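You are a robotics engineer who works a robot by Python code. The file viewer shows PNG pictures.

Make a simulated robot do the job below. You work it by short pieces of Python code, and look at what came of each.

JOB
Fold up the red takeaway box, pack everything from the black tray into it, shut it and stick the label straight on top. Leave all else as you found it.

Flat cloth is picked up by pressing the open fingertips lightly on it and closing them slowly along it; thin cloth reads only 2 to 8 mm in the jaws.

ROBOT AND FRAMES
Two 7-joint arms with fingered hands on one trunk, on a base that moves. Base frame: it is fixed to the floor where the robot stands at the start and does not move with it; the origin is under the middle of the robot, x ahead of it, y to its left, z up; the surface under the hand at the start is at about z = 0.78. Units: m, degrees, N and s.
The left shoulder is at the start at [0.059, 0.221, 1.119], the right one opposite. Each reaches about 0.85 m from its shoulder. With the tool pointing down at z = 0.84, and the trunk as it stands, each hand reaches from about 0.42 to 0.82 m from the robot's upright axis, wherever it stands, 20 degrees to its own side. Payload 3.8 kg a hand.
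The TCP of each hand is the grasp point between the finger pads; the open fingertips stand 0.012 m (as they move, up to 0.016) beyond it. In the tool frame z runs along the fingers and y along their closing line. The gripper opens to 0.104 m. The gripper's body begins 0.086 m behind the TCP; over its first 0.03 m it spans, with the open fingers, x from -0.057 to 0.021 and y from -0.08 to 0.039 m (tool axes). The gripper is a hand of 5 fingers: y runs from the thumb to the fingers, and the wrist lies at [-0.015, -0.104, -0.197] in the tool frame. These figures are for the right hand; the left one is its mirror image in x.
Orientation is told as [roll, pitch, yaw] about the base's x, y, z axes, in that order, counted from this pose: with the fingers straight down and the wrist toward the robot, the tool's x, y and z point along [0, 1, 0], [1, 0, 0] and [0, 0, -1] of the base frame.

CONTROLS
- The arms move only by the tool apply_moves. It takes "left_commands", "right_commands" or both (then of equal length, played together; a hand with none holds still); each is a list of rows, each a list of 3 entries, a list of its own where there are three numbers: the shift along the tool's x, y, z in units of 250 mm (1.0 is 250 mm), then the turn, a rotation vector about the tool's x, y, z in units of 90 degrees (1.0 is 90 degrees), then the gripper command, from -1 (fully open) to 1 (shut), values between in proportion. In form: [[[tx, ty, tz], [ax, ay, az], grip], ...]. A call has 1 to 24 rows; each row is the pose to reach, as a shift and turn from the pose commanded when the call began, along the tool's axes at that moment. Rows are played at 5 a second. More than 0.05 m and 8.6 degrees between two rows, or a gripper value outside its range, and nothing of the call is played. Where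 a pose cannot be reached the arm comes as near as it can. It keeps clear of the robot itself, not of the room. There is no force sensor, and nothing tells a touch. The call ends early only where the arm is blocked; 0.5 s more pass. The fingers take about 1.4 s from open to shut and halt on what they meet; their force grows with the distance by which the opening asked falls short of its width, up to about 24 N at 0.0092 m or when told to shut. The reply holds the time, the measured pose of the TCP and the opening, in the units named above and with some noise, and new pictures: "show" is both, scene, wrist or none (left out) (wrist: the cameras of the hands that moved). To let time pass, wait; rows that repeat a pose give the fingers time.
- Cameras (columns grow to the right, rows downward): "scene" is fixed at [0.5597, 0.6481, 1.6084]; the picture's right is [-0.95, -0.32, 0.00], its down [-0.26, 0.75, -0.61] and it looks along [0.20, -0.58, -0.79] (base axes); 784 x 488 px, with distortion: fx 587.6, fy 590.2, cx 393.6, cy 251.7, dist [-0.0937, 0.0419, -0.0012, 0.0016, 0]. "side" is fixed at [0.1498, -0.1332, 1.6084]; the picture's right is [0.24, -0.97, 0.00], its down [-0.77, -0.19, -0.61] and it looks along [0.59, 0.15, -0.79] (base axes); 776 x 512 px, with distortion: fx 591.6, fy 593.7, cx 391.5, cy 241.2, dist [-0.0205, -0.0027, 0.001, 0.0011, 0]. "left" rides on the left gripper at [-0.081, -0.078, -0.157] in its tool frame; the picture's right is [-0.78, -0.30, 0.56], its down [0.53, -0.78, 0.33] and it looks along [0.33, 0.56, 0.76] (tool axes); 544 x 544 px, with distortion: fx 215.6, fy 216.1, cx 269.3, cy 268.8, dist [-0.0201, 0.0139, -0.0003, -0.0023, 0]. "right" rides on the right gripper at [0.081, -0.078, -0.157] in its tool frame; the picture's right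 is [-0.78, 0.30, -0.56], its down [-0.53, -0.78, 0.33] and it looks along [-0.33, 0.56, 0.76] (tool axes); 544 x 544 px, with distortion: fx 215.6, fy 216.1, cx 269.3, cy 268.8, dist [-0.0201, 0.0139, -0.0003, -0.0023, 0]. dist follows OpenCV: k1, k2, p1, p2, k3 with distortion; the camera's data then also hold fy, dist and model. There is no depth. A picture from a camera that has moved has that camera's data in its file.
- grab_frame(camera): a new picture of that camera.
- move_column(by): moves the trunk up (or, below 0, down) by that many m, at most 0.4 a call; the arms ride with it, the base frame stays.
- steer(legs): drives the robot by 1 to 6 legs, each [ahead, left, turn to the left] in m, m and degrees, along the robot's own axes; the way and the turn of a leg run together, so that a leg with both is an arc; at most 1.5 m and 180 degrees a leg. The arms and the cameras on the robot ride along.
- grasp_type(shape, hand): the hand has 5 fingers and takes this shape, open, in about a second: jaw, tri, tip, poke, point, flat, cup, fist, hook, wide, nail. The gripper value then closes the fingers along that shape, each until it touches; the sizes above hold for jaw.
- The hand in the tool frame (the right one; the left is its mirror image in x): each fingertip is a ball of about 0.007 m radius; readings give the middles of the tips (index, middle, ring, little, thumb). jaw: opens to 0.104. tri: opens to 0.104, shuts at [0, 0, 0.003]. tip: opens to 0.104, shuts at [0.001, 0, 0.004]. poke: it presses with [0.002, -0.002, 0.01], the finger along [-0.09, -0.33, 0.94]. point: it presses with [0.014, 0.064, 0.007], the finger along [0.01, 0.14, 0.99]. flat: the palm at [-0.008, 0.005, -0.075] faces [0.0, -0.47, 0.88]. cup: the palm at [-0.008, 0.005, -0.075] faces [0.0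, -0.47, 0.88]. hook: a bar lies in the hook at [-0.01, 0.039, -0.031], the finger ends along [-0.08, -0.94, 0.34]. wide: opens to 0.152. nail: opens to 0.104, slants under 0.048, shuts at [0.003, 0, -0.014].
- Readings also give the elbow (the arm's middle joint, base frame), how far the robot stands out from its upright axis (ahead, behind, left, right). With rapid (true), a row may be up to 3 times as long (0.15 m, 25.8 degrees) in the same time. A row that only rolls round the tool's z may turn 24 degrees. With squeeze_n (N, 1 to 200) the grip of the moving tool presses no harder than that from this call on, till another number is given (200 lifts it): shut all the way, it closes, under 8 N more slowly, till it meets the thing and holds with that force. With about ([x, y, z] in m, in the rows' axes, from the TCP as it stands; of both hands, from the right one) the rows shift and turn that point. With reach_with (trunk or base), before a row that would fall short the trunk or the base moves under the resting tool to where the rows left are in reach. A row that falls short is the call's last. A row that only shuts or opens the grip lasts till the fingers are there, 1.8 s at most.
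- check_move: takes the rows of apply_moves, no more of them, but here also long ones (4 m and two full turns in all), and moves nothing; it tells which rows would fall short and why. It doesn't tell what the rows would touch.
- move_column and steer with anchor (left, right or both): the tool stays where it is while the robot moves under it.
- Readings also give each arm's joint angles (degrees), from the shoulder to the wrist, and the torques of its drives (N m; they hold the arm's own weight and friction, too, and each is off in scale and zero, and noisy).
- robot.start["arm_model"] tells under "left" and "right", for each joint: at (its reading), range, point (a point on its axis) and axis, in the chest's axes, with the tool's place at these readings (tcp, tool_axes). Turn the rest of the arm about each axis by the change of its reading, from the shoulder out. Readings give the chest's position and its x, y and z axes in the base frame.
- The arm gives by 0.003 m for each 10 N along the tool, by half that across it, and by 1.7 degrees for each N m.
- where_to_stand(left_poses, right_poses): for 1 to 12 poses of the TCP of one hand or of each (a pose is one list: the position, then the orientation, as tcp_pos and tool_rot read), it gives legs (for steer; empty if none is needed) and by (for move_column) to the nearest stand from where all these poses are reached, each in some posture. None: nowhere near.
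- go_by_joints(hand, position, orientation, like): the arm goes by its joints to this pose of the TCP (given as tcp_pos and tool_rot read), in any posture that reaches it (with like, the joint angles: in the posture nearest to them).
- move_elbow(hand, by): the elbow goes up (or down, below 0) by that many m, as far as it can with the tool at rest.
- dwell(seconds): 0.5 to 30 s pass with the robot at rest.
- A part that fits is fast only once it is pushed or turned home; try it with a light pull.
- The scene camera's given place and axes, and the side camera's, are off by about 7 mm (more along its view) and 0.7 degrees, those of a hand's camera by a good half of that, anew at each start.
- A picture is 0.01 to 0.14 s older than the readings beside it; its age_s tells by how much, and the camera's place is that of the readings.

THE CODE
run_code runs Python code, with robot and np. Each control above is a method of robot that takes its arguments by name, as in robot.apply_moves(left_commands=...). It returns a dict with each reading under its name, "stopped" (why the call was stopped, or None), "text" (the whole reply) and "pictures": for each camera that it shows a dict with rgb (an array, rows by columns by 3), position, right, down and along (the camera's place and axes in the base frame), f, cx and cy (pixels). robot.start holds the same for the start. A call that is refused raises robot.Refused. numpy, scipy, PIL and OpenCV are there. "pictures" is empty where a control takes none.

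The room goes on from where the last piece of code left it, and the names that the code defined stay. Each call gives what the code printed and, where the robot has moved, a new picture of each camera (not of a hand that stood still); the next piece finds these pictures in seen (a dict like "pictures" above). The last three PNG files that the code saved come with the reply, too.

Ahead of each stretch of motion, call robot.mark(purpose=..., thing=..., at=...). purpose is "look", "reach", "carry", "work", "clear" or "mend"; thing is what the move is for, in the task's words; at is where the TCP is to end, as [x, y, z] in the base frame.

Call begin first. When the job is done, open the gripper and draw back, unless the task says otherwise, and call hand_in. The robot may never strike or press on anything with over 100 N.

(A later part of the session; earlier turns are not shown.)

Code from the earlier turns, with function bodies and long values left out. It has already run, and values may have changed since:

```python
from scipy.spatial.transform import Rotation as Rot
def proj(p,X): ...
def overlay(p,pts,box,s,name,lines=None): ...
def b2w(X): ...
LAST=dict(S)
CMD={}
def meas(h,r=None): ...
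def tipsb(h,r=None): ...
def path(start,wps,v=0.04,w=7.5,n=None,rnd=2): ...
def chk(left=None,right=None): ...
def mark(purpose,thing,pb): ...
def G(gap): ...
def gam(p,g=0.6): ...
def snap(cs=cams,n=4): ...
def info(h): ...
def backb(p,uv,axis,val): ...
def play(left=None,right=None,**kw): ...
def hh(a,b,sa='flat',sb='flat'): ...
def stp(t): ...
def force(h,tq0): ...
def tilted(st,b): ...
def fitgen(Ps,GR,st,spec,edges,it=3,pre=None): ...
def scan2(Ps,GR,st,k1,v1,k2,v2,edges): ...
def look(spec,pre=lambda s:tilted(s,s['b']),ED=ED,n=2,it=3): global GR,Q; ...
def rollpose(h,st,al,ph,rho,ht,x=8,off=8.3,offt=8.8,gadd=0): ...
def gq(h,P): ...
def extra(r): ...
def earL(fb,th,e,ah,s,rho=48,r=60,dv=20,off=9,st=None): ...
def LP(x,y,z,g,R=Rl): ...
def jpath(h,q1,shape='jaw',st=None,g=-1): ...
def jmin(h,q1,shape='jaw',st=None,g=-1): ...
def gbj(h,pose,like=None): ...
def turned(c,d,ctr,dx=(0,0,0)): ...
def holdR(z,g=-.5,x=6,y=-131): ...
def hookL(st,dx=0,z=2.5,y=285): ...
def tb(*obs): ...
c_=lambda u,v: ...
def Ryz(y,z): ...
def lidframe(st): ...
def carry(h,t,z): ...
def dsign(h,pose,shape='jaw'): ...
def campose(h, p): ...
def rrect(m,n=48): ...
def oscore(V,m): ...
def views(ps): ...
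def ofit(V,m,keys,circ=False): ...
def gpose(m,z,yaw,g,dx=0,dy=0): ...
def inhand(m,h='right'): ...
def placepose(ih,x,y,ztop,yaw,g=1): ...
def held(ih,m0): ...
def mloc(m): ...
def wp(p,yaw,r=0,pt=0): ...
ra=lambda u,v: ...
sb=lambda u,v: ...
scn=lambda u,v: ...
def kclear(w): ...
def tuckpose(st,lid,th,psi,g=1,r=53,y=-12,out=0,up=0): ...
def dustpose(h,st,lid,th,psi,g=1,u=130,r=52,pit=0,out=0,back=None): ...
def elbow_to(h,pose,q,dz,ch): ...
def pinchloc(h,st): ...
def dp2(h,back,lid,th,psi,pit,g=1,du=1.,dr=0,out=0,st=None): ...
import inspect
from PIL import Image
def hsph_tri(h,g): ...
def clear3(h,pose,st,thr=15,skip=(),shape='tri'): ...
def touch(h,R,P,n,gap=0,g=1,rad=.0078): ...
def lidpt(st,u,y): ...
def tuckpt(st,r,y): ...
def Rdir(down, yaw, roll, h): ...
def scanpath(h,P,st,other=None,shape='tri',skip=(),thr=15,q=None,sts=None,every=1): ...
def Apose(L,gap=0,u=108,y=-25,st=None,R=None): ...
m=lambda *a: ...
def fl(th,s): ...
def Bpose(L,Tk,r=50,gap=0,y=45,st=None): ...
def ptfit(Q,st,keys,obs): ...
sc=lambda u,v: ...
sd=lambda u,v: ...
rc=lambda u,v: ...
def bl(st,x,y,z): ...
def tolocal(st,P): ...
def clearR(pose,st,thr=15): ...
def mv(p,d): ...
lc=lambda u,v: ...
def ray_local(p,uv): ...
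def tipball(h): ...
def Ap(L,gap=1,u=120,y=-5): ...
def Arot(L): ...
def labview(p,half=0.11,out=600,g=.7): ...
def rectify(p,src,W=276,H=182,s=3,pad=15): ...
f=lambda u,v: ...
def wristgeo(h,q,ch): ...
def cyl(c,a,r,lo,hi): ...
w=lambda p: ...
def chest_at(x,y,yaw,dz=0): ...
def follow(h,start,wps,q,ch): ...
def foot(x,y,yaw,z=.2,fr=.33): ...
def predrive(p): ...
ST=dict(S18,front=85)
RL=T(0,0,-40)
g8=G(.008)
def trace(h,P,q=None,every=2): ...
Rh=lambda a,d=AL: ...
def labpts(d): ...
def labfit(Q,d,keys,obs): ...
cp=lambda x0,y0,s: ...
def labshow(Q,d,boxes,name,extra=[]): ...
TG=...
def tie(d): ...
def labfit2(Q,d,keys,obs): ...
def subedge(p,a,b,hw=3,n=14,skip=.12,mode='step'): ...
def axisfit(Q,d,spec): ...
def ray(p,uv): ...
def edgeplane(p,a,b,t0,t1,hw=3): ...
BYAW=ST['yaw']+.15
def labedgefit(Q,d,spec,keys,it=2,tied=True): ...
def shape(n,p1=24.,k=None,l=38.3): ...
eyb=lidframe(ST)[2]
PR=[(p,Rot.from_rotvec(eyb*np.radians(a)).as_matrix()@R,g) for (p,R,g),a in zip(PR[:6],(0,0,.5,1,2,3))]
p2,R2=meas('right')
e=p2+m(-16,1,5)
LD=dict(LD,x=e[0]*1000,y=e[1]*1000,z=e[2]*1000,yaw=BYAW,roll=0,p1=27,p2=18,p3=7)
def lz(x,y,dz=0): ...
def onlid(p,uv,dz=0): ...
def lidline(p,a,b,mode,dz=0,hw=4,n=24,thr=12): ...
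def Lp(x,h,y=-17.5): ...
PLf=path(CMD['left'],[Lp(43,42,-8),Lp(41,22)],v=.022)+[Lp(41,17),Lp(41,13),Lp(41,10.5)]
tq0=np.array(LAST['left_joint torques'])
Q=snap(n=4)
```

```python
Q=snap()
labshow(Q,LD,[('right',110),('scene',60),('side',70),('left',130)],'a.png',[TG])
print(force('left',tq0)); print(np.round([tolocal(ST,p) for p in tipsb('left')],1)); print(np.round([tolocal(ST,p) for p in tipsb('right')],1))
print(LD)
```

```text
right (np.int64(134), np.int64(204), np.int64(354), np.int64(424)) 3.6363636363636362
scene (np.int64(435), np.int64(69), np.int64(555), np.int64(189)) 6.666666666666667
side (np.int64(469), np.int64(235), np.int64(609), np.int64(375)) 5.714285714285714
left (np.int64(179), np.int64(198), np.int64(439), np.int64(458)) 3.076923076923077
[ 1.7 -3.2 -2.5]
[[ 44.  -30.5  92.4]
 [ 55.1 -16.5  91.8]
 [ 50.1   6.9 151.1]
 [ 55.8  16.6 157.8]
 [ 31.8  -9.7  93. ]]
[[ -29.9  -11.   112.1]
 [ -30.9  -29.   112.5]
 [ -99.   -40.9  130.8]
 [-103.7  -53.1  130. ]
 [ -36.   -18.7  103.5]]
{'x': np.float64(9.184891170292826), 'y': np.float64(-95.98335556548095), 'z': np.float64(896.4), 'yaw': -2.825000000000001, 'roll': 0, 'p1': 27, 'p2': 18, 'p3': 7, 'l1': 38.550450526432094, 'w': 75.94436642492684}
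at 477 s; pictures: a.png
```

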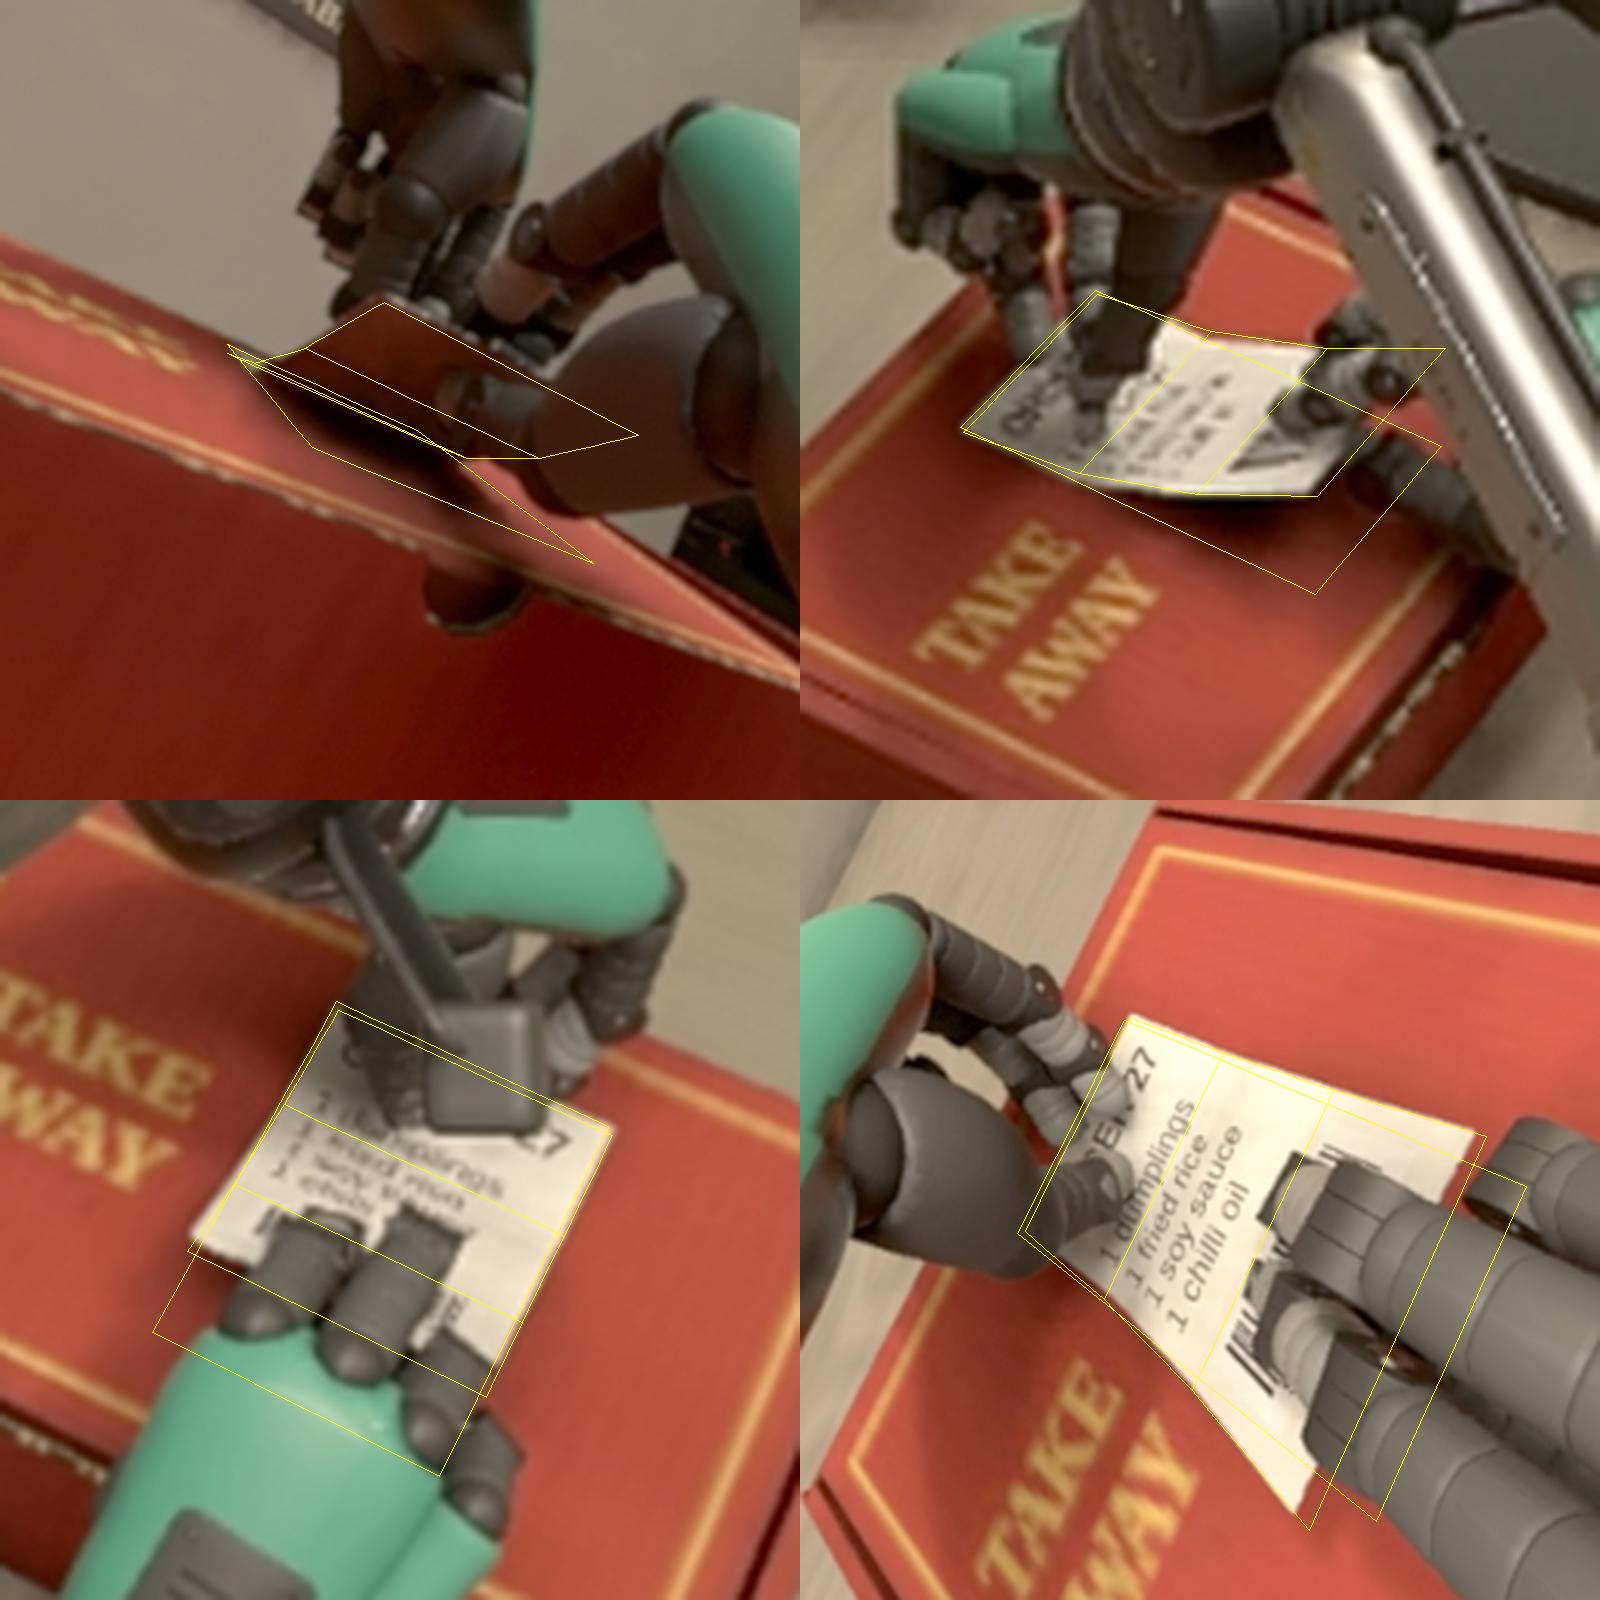

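```python
p=Lp(41,7.5)
mark('work','label: press its far end onto the lid',p[0])
r=play(left=[Lp(41,9),p])
print(force('left',tq0)); print(np.round([tolocal(ST,p) for p in tipsb('left')],1)); print(np.round([tolocal(ST,p) for p in tipsb('right')],1))
Q=snap()
labshow(Q,LD,[('right',110),('scene',60),('side',70),('left',130)],'a.png',[TG])
```

```text
left p [101.8 -99.3 876.7] rpy [  0.1  -0.1 -40. ] err [ 0.3 -0.3  3.7] [ 0.  -0.1  0. ] gap 0.0087 tri q [66, 19, -49, 83, 57, -73, -7]
right p [ 25.2 -97.  890.8] rpy [  9.6 -65.4 -16.2] err [ 1.5 -1.5 -1.7] [-0.3  0.  -0.2] gap 0.0 tri q [22, 1, -58, 96, 90, 78, -95]
[ 1.1 -2.5 -5.6]
[[ 44.4 -31.2  91.3]
 [ 55.5 -17.2  90.8]
 [ 50.4   6.  150.2]
 [ 56.1  15.7 156.9]
 [ 32.2 -10.4  92. ]]
[[ -30.   -11.1  112.1]
 [ -31.   -29.1  112.5]
 [ -99.   -41.   130.8]
 [-103.8  -53.2  130. ]
 [ -36.1  -18.9  103.5]]
right (np.int64(134), np.int64(204), np.int64(354), np.int64(424)) 3.6363636363636362
scene (np.int64(435), np.int64(69), np.int64(555), np.int64(189)) 6.666666666666667
side (np.int64(469), np.int64(235), np.int64(609), np.int64(375)) 5.714285714285714
left (np.int64(179), np.int64(199), np.int64(439), np.int64(459)) 3.076923076923077
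at 477 s; pictures: scene, side, a.png
```

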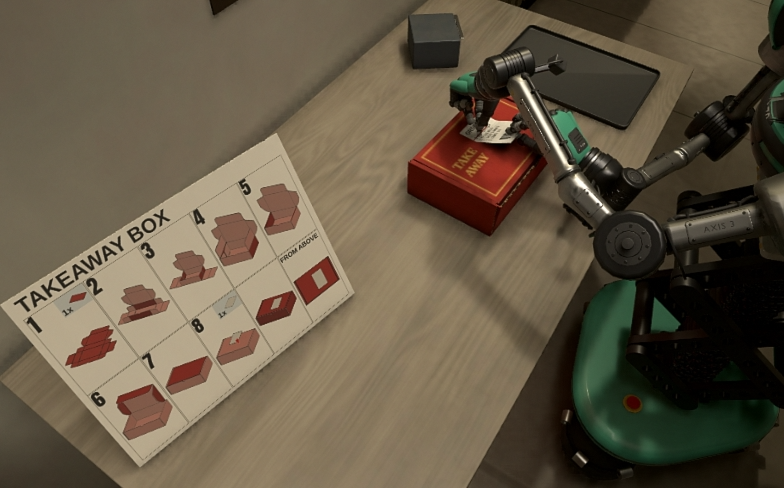

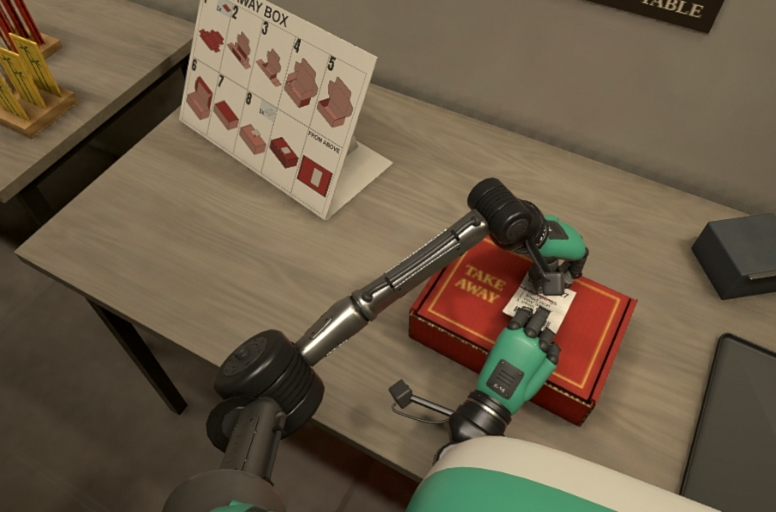

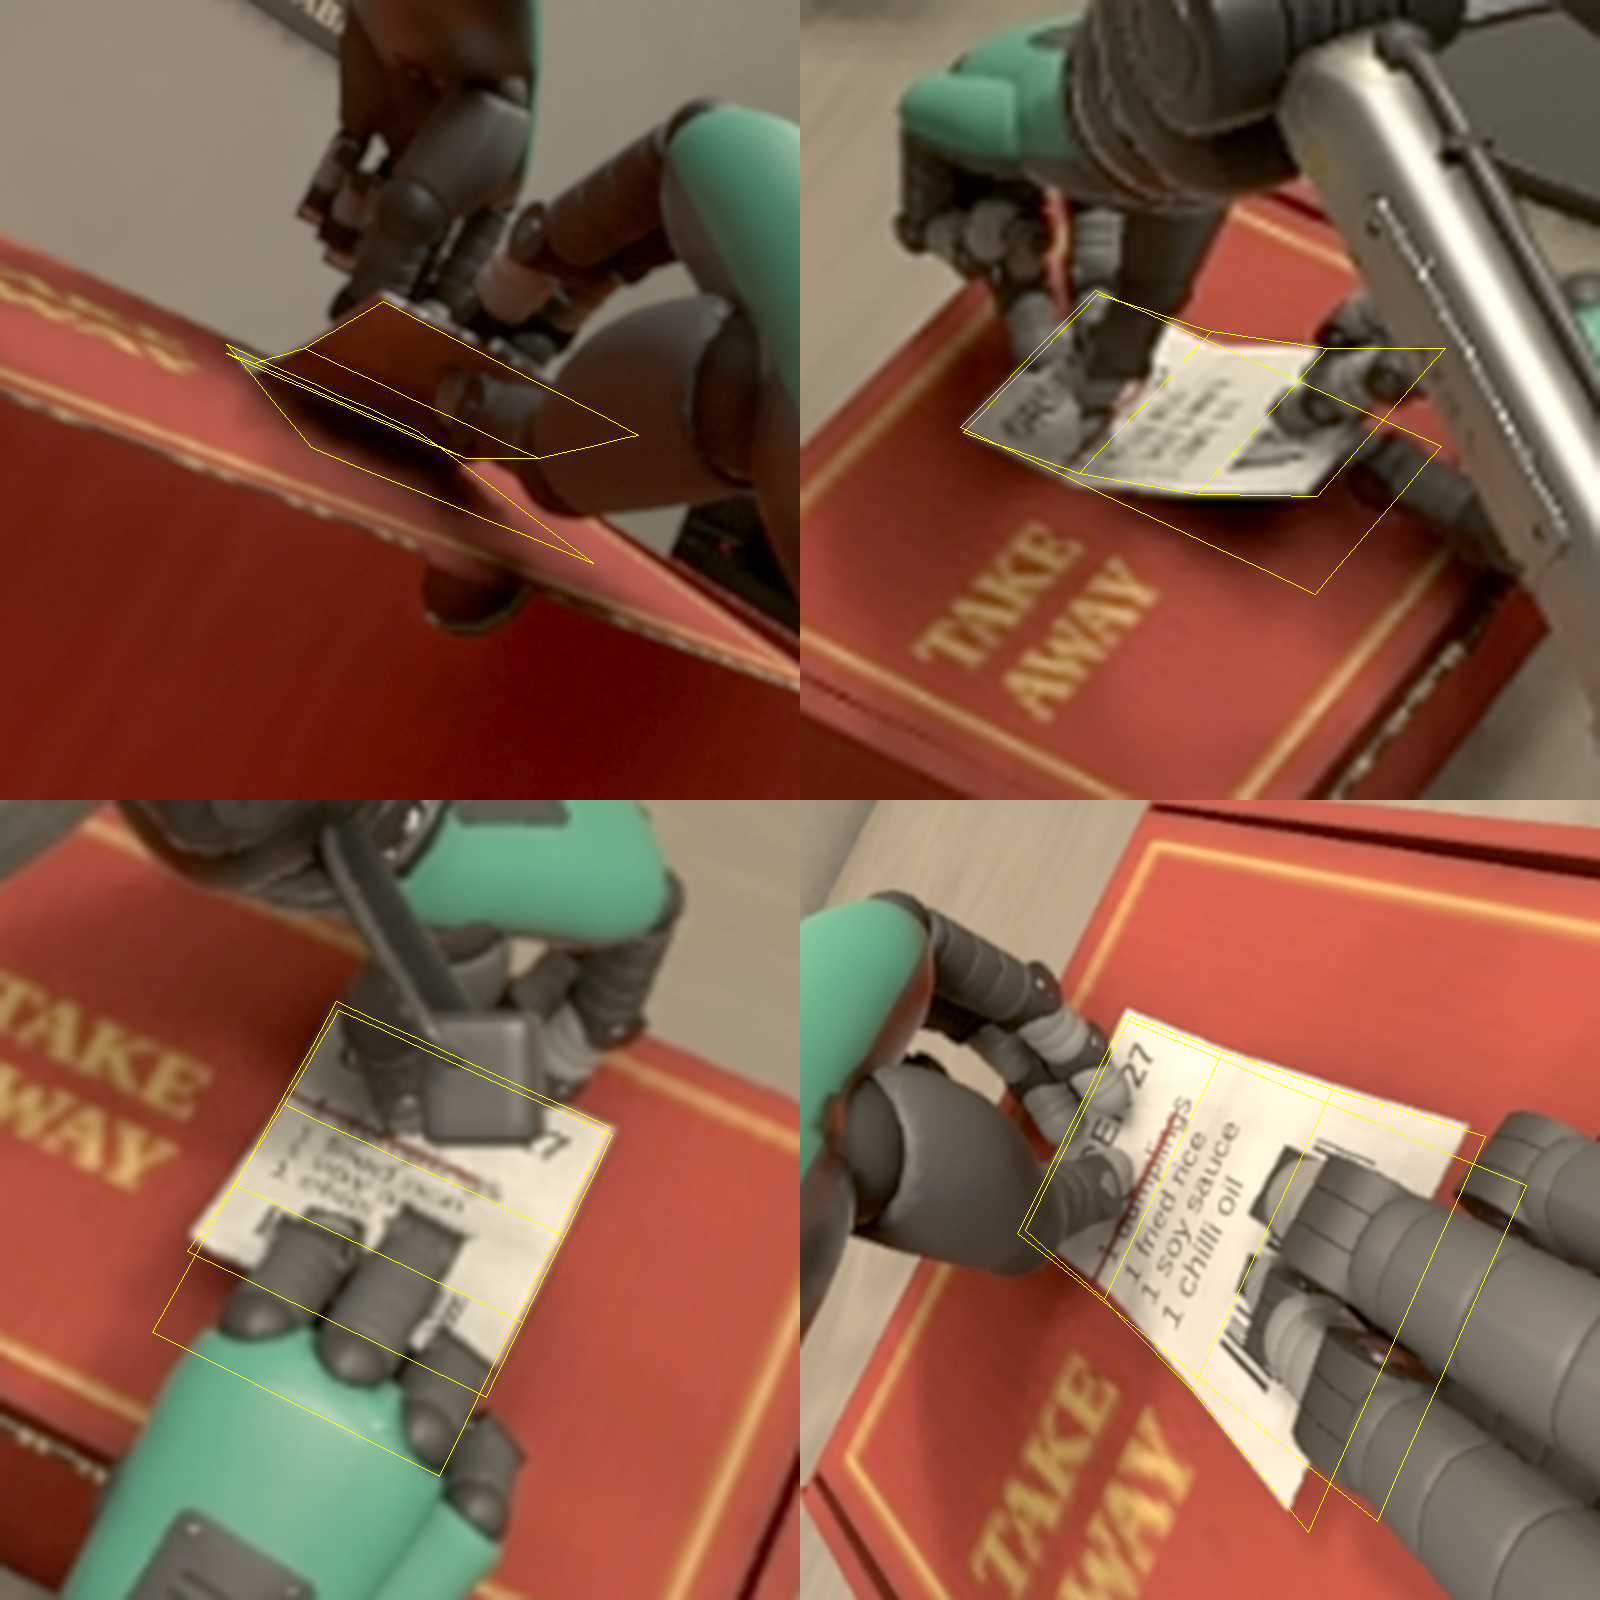

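```python
c=CMD['right']; g12=G(.013)
ex=bl(ST,1,0,0)-bl(ST,0,0,0); ex/=np.linalg.norm(ex); ez=np.array([0,0,1.])
p0=(c[0]+ez*.002,c[1],g12)
p1=(c[0]-ex*.018+ez*.006,c[1],g12)
p2=(c[0]-ex*.040+ez*.011,c[1],G(.016))
Rp=Rot.from_euler('z',-10,degrees=True).as_matrix()@c[1]
p3=(m(-25,-130,935),c[1],G(.03))
p4=(m(-10,-290,975),Rp,G(.07))
PR=[p0]+path(p0,[p1,p2],v=.012)+path(p2,[p3,p4],v=.04)
scanpath('right',PR,ST,other=CMD['left'])
print(chk(right=PR))
```

```text
0 [ 24 -95 894] [ 22   1 -58  96  90  78 -95] e0 hh 30 {'front': 'thumb 9', 'lid': 'thumb 11', 'tuck': 'thumb 14'}
1 [ 14 -95 897] [ 21   1 -58  97  89  79 -96] e0 hh 38 {'front': 'thumb 11', 'lid': 'thumb 13'}
2 [  4 -94 899] [ 20   1 -59  99  89  79 -97] e0 hh 45 {'front': 'thumb 13'}
3 [ -6 -94 901] [ 19   1 -60 100  88  80 -97] e0 hh 53 {'front': 'thumb 14'}
4 [-16 -93 904] [ 18   1 -61 101  87  81 -98] e0 hh 52 {}
5 [ -22 -121  925] [  16    5  -60  109   88   80 -102] e0 hh 34 {}
6 [ -22 -153  939] [  14    8  -59  116   89   80 -105] e0 hh 34 {}
7 [ -19 -187  949] [  13   12  -56  122   90   81 -107] e0 hh 54 {}
8 [ -16 -221  958] [  11   16  -53  127   91   81 -108] e0 hh 82 {}
9 [ -13 -256  966] [   9   20  -50  131   93   82 -109] e0 hh 110 {}
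10 [ -10 -290  975] [   7   24  -46  135   95   82 -109] e0 hh 131 {}
every row is in reach
right fingertips at the last pose, as now bent (base frame): [[0.531, -0.396, 0.978], [0.522, -0.412, 0.978], [0.456, -0.391, 0.996], [0.446, -0.399, 0.995], [0.522, -0.4, 0.969]]
{'stopped': None, 'text': 'every row is in reach\nright fingertips at the last pose, as now bent (base frame): [[0.531, -0.396, 0.978], [0.522, -0.412, 0.978], [0.456, -0.391, 0.996], [0.446, -0.399, 0.995], [0.522, -0.4, 0.969]]', 'every row is in reach': '', 'right fingertips at the last pose, as now bent (base frame)': [[0.531, -0.396, 0.978], [0.522, -0.412, 0.978], [0.456, -0.391, 0.996], [0.446, -0.399, 0.995], [0.522, -0.4, 0.969]], 'pictures': {}}
at 477 s; pictures: scene, side
```

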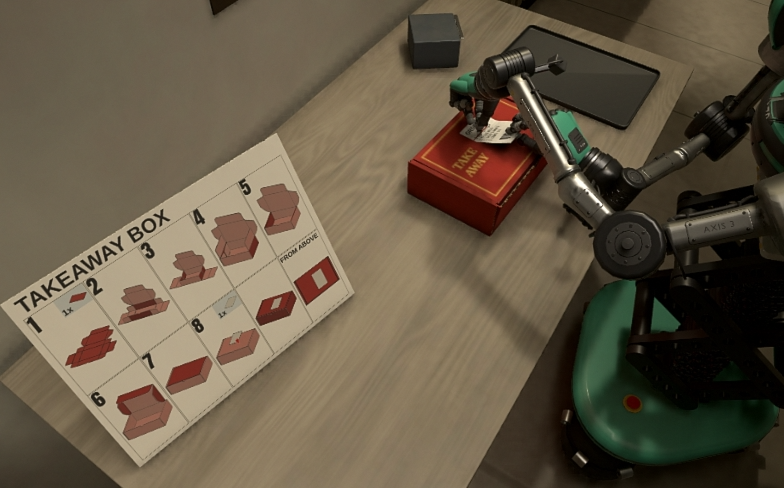

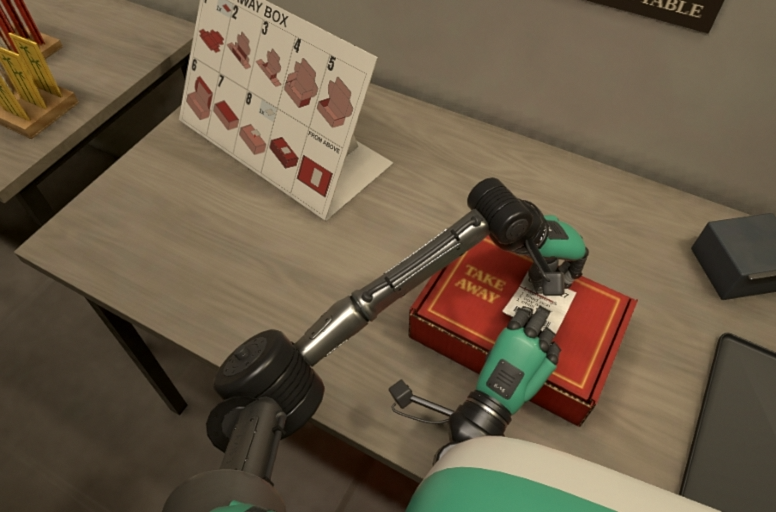

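```python
mark('clear','label: let go of its near end',p2[0])
r=play(right=[(c[0],c[1],g12)]+path((c[0],c[1],g12),[p1,p2],v=.012))
print(force('left',tq0))
Q=snap()
labshow(Q,LD,[('right',110),('scene',60),('side',70),('left',130)],'a.png',[TG])
```

```text
left p [100.8 -99.5 878.1] rpy [  0.1  -0.1 -40. ] err [-0.7 -0.5  5.1] [ 0.  -0.1  0. ] gap 0.0081 tri q [66, 19, -49, 83, 57, -73, -7]
right p [-15.7 -94.9 902.1] rpy [  9.7 -65.5 -16.1] err [ 0.5 -1.5 -1.4] [-0.3 -0.1 -0. ] gap 0.0132 tri q [19, 1, -61, 101, 87, 81, -98]
[-0.4 -1.  -5.4]
right (np.int64(121), np.int64(204), np.int64(341), np.int64(424)) 3.6363636363636362
scene (np.int64(435), np.int64(69), np.int64(555), np.int64(189)) 6.666666666666667
side (np.int64(469), np.int64(235), np.int64(609), np.int64(375)) 5.714285714285714
left (np.int64(178), np.int64(198), np.int64(438), np.int64(458)) 3.076923076923077
at 480 s; pictures: scene, right, side, a.png
```

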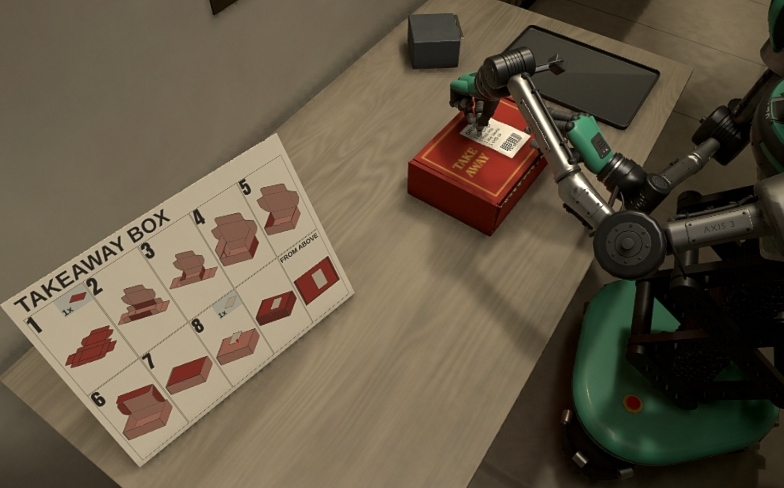

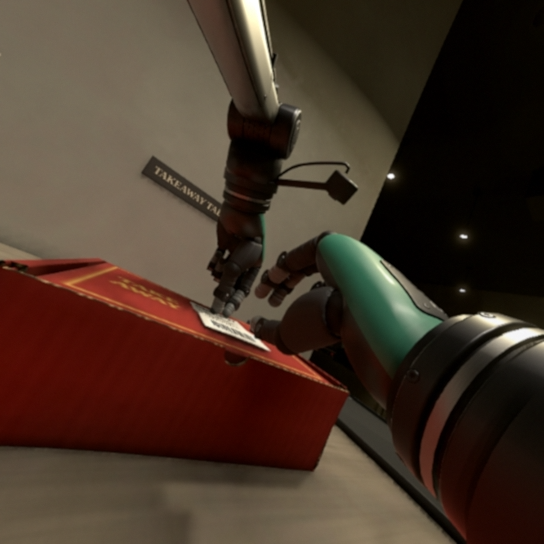

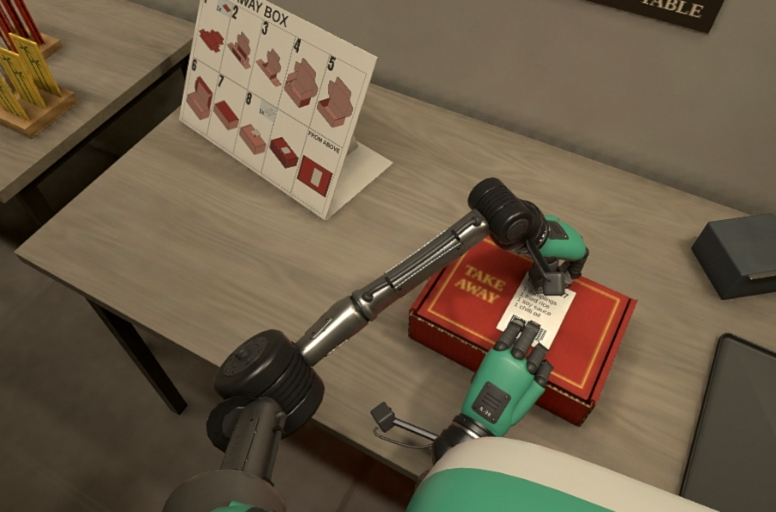

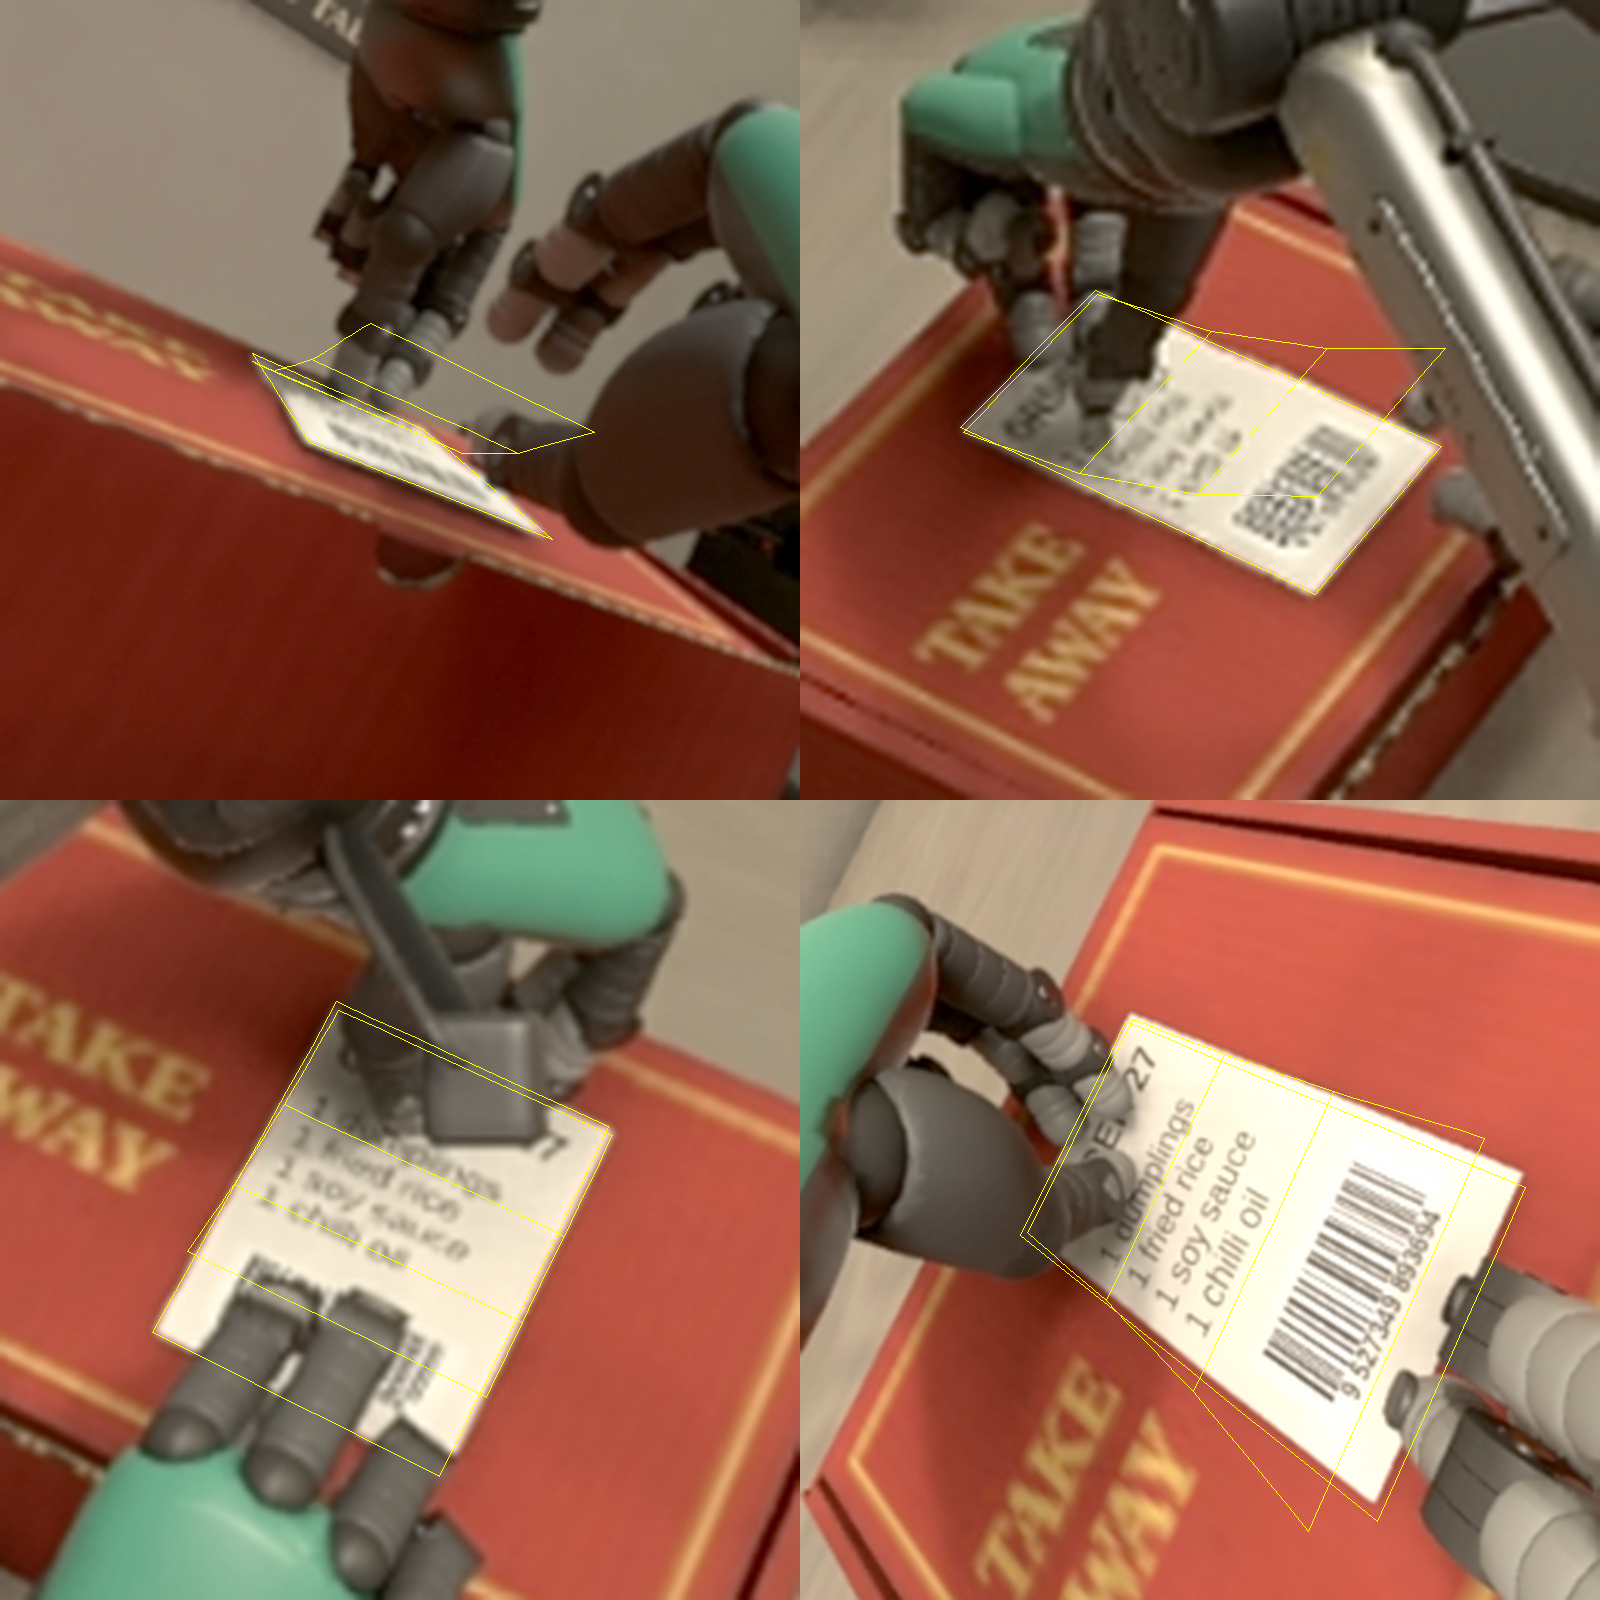

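```python
p3=(m(-25,-160,918),c[1],G(.035))
p4=(m(-10,-290,960),Rp,G(.07))
PR=path(CMD['right'],[p3,p4],v=.04)
PLm=[CMD['left']]*2+[Lp(41,14),Lp(36,21),Lp(20,24),Lp(4,21),Lp(0,15),Lp(0,10.5),Lp(0,7),Lp(0,7)]
scanpath('right',PR,ST,other=PLm)
scanpath('left',PLm+[Lp(-38,20),Lp(-38,7)],ST,other=PR)
r_=chk(left=PLm,right=PR)
```

```text
0 [ -21 -127  911] [  16    6  -61  109   88   81 -100] e0 hh 48 {}
1 [ -22 -160  919] [  14   11  -59  115   89   81 -101] e0 hh 52 {}
2 [ -21 -193  929] [  12   15  -57  121   90   81 -103] e0 hh 71 {}
3 [ -17 -225  939] [  10   19  -54  126   92   82 -104] e0 hh 95 {}
4 [ -14 -258  950] [   9   22  -51  130   93   82 -106] e0 hh 113 {}
5 [ -10 -290  960] [   7   25  -47  134   95   83 -107] e0 hh 114 {}
0 [102 -99 873] [ 66  19 -49  82  57 -72  -8] e0 hh 48 {'lid': 'middle -3'}
1 [102 -99 873] [ 66  19 -49  82  57 -72  -8] e0 hh 52 {'lid': 'middle -3'}
2 [102 -99 880] [ 66  19 -49  82  57 -73  -7] e0 hh 71 {'lid': 'middle 4'}
3 [ 97 -99 886] [ 66  19 -49  84  57 -74  -7] e0 hh 95 {'lid': 'middle 11'}
4 [ 81 -98 889] [ 65  21 -48  89  57 -75  -4] e0 hh 113 {'lid': 'middle 14'}
5 [ 65 -97 886] [ 63  24 -48  93  57 -76  -3] e0 hh 114 {'lid': 'middle 11'}
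6 [ 61 -97 880] [ 62  24 -48  94  56 -75  -2] e0 hh 108 {'lid': 'middle 5'}
7 [ 61 -97 875] [ 61  24 -49  94  56 -75  -3] e0 hh 106 {'lid': 'middle 1'}
8 [ 61 -97 872] [ 61  24 -49  94  56 -74  -3] e0 hh 104 {'lid': 'middle -3'}
9 [ 61 -97 872] [ 61  24 -49  94  56 -74  -3] e0 hh 104 {'lid': 'middle -3'}
10 [ 23 -95 884] [ 58  29 -48 105  56 -77   2] e0 hh 87 {'lid': 'middle 10'}
11 [ 23 -95 871] [ 57  29 -48 104  55 -76   1] e0 hh 78 {'lid': 'middle -3'}
every row is in reach
left fingertips at the last pose, as now bent (base frame): [[0.637, -0.244, 0.87], [0.651, -0.234, 0.87], [0.654, -0.21, 0.929], [0.662, -0.203, 0.936], [0.63, -0.221, 0.871]]
right fingertips at the last pose, as now bent (base frame): [[0.535, -0.399, 0.973], [0.526, -0.414, 0.971], [0.464, -0.395, 0.974], [0.452, -0.401, 0.975], [0.52, -0.397, 0.944]]
at 480 s; pictures: scene, side
```

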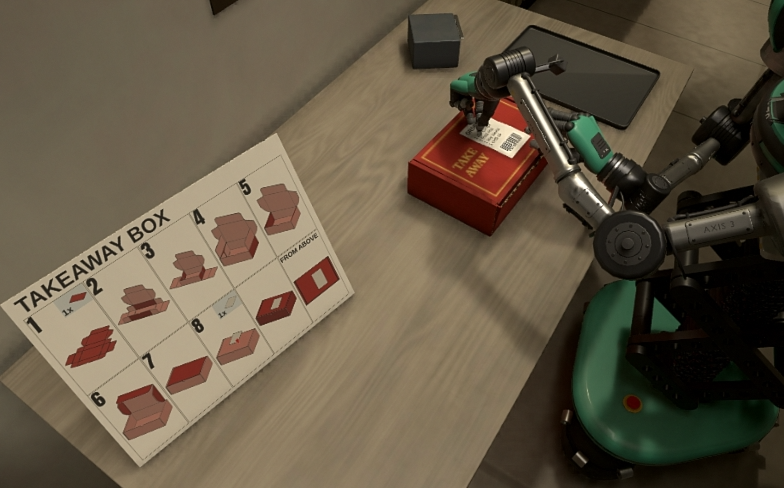

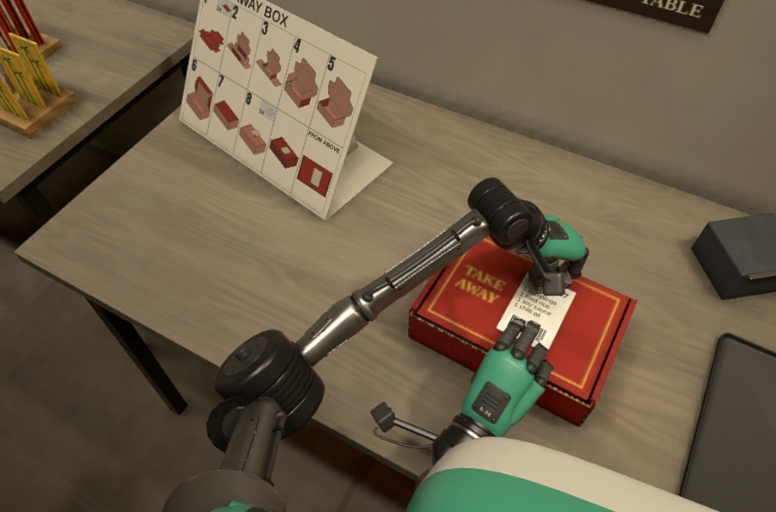

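```python
PLm=[CMD['left']]*2+[Lp(41,14),Lp(36,21),Lp(20,24),Lp(2,21),Lp(-2,15),Lp(-2,10),Lp(-2,6),Lp(-2,6)]
mark('work','label: press its middle onto the lid',PLm[-1][0])
r=play(left=PLm,right=PR)
print(force('left',tq0)); print(np.round([tolocal(ST,p) for p in tipsb('left')],1))
Q=snap()
LD2=dict(LD); 
def tgshow(Q,boxes,name='a.png'):
    ims=[]
    for c_,half in boxes:
        u=np.round(proj(Q[c_],b2w(np.mean(TG[:4],0)))).astype(int); box=(u[0]-half,u[1]-half,u[0]+half,u[1]+half); s=800/(2*half)
        ims.append(np.array(overlay(gam(Q[c_],.7),[],box,s,name,lines=[b2w(TG)]).resize((800,800))))
    im=np.vstack([np.hstack(ims[:2]),np.hstack(ims[2:])]) if len(ims)==4 else np.hstack(ims); Image.fromarray(im).save(name)
tgshow(Q,[('right',90),('scene',60),('side',70),('left',130)])
```

```text
left p [ 58.3 -96.4 876.1] rpy [  0.2  -0.1 -40. ] err [-0.3  0.4  5.4] [ 0.1 -0.2  0. ] gap 0.0097 tri q [61, 25, -48, 96, 56, -75, -2]
right p [  -8.4 -291.4  959.3] rpy [  9.8 -65.5 -25.9] err [ 1.6 -1.4 -0.7] [-0.3 -0.   0.3] gap 0.0736 tri q [7, 26, -47, 134, 95, 83, -106]
[ 0.4 -2.8 -7.3]
[[ -0.2 -30.1  92.2]
 [ 11.9 -16.5  90.3]
 [  6.7   6.5 149.7]
 [ 12.4  16.2 156.4]
 [-11.4 -11.2  91.5]]
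at 482 s; pictures: scene, right, left, side, a.png
```

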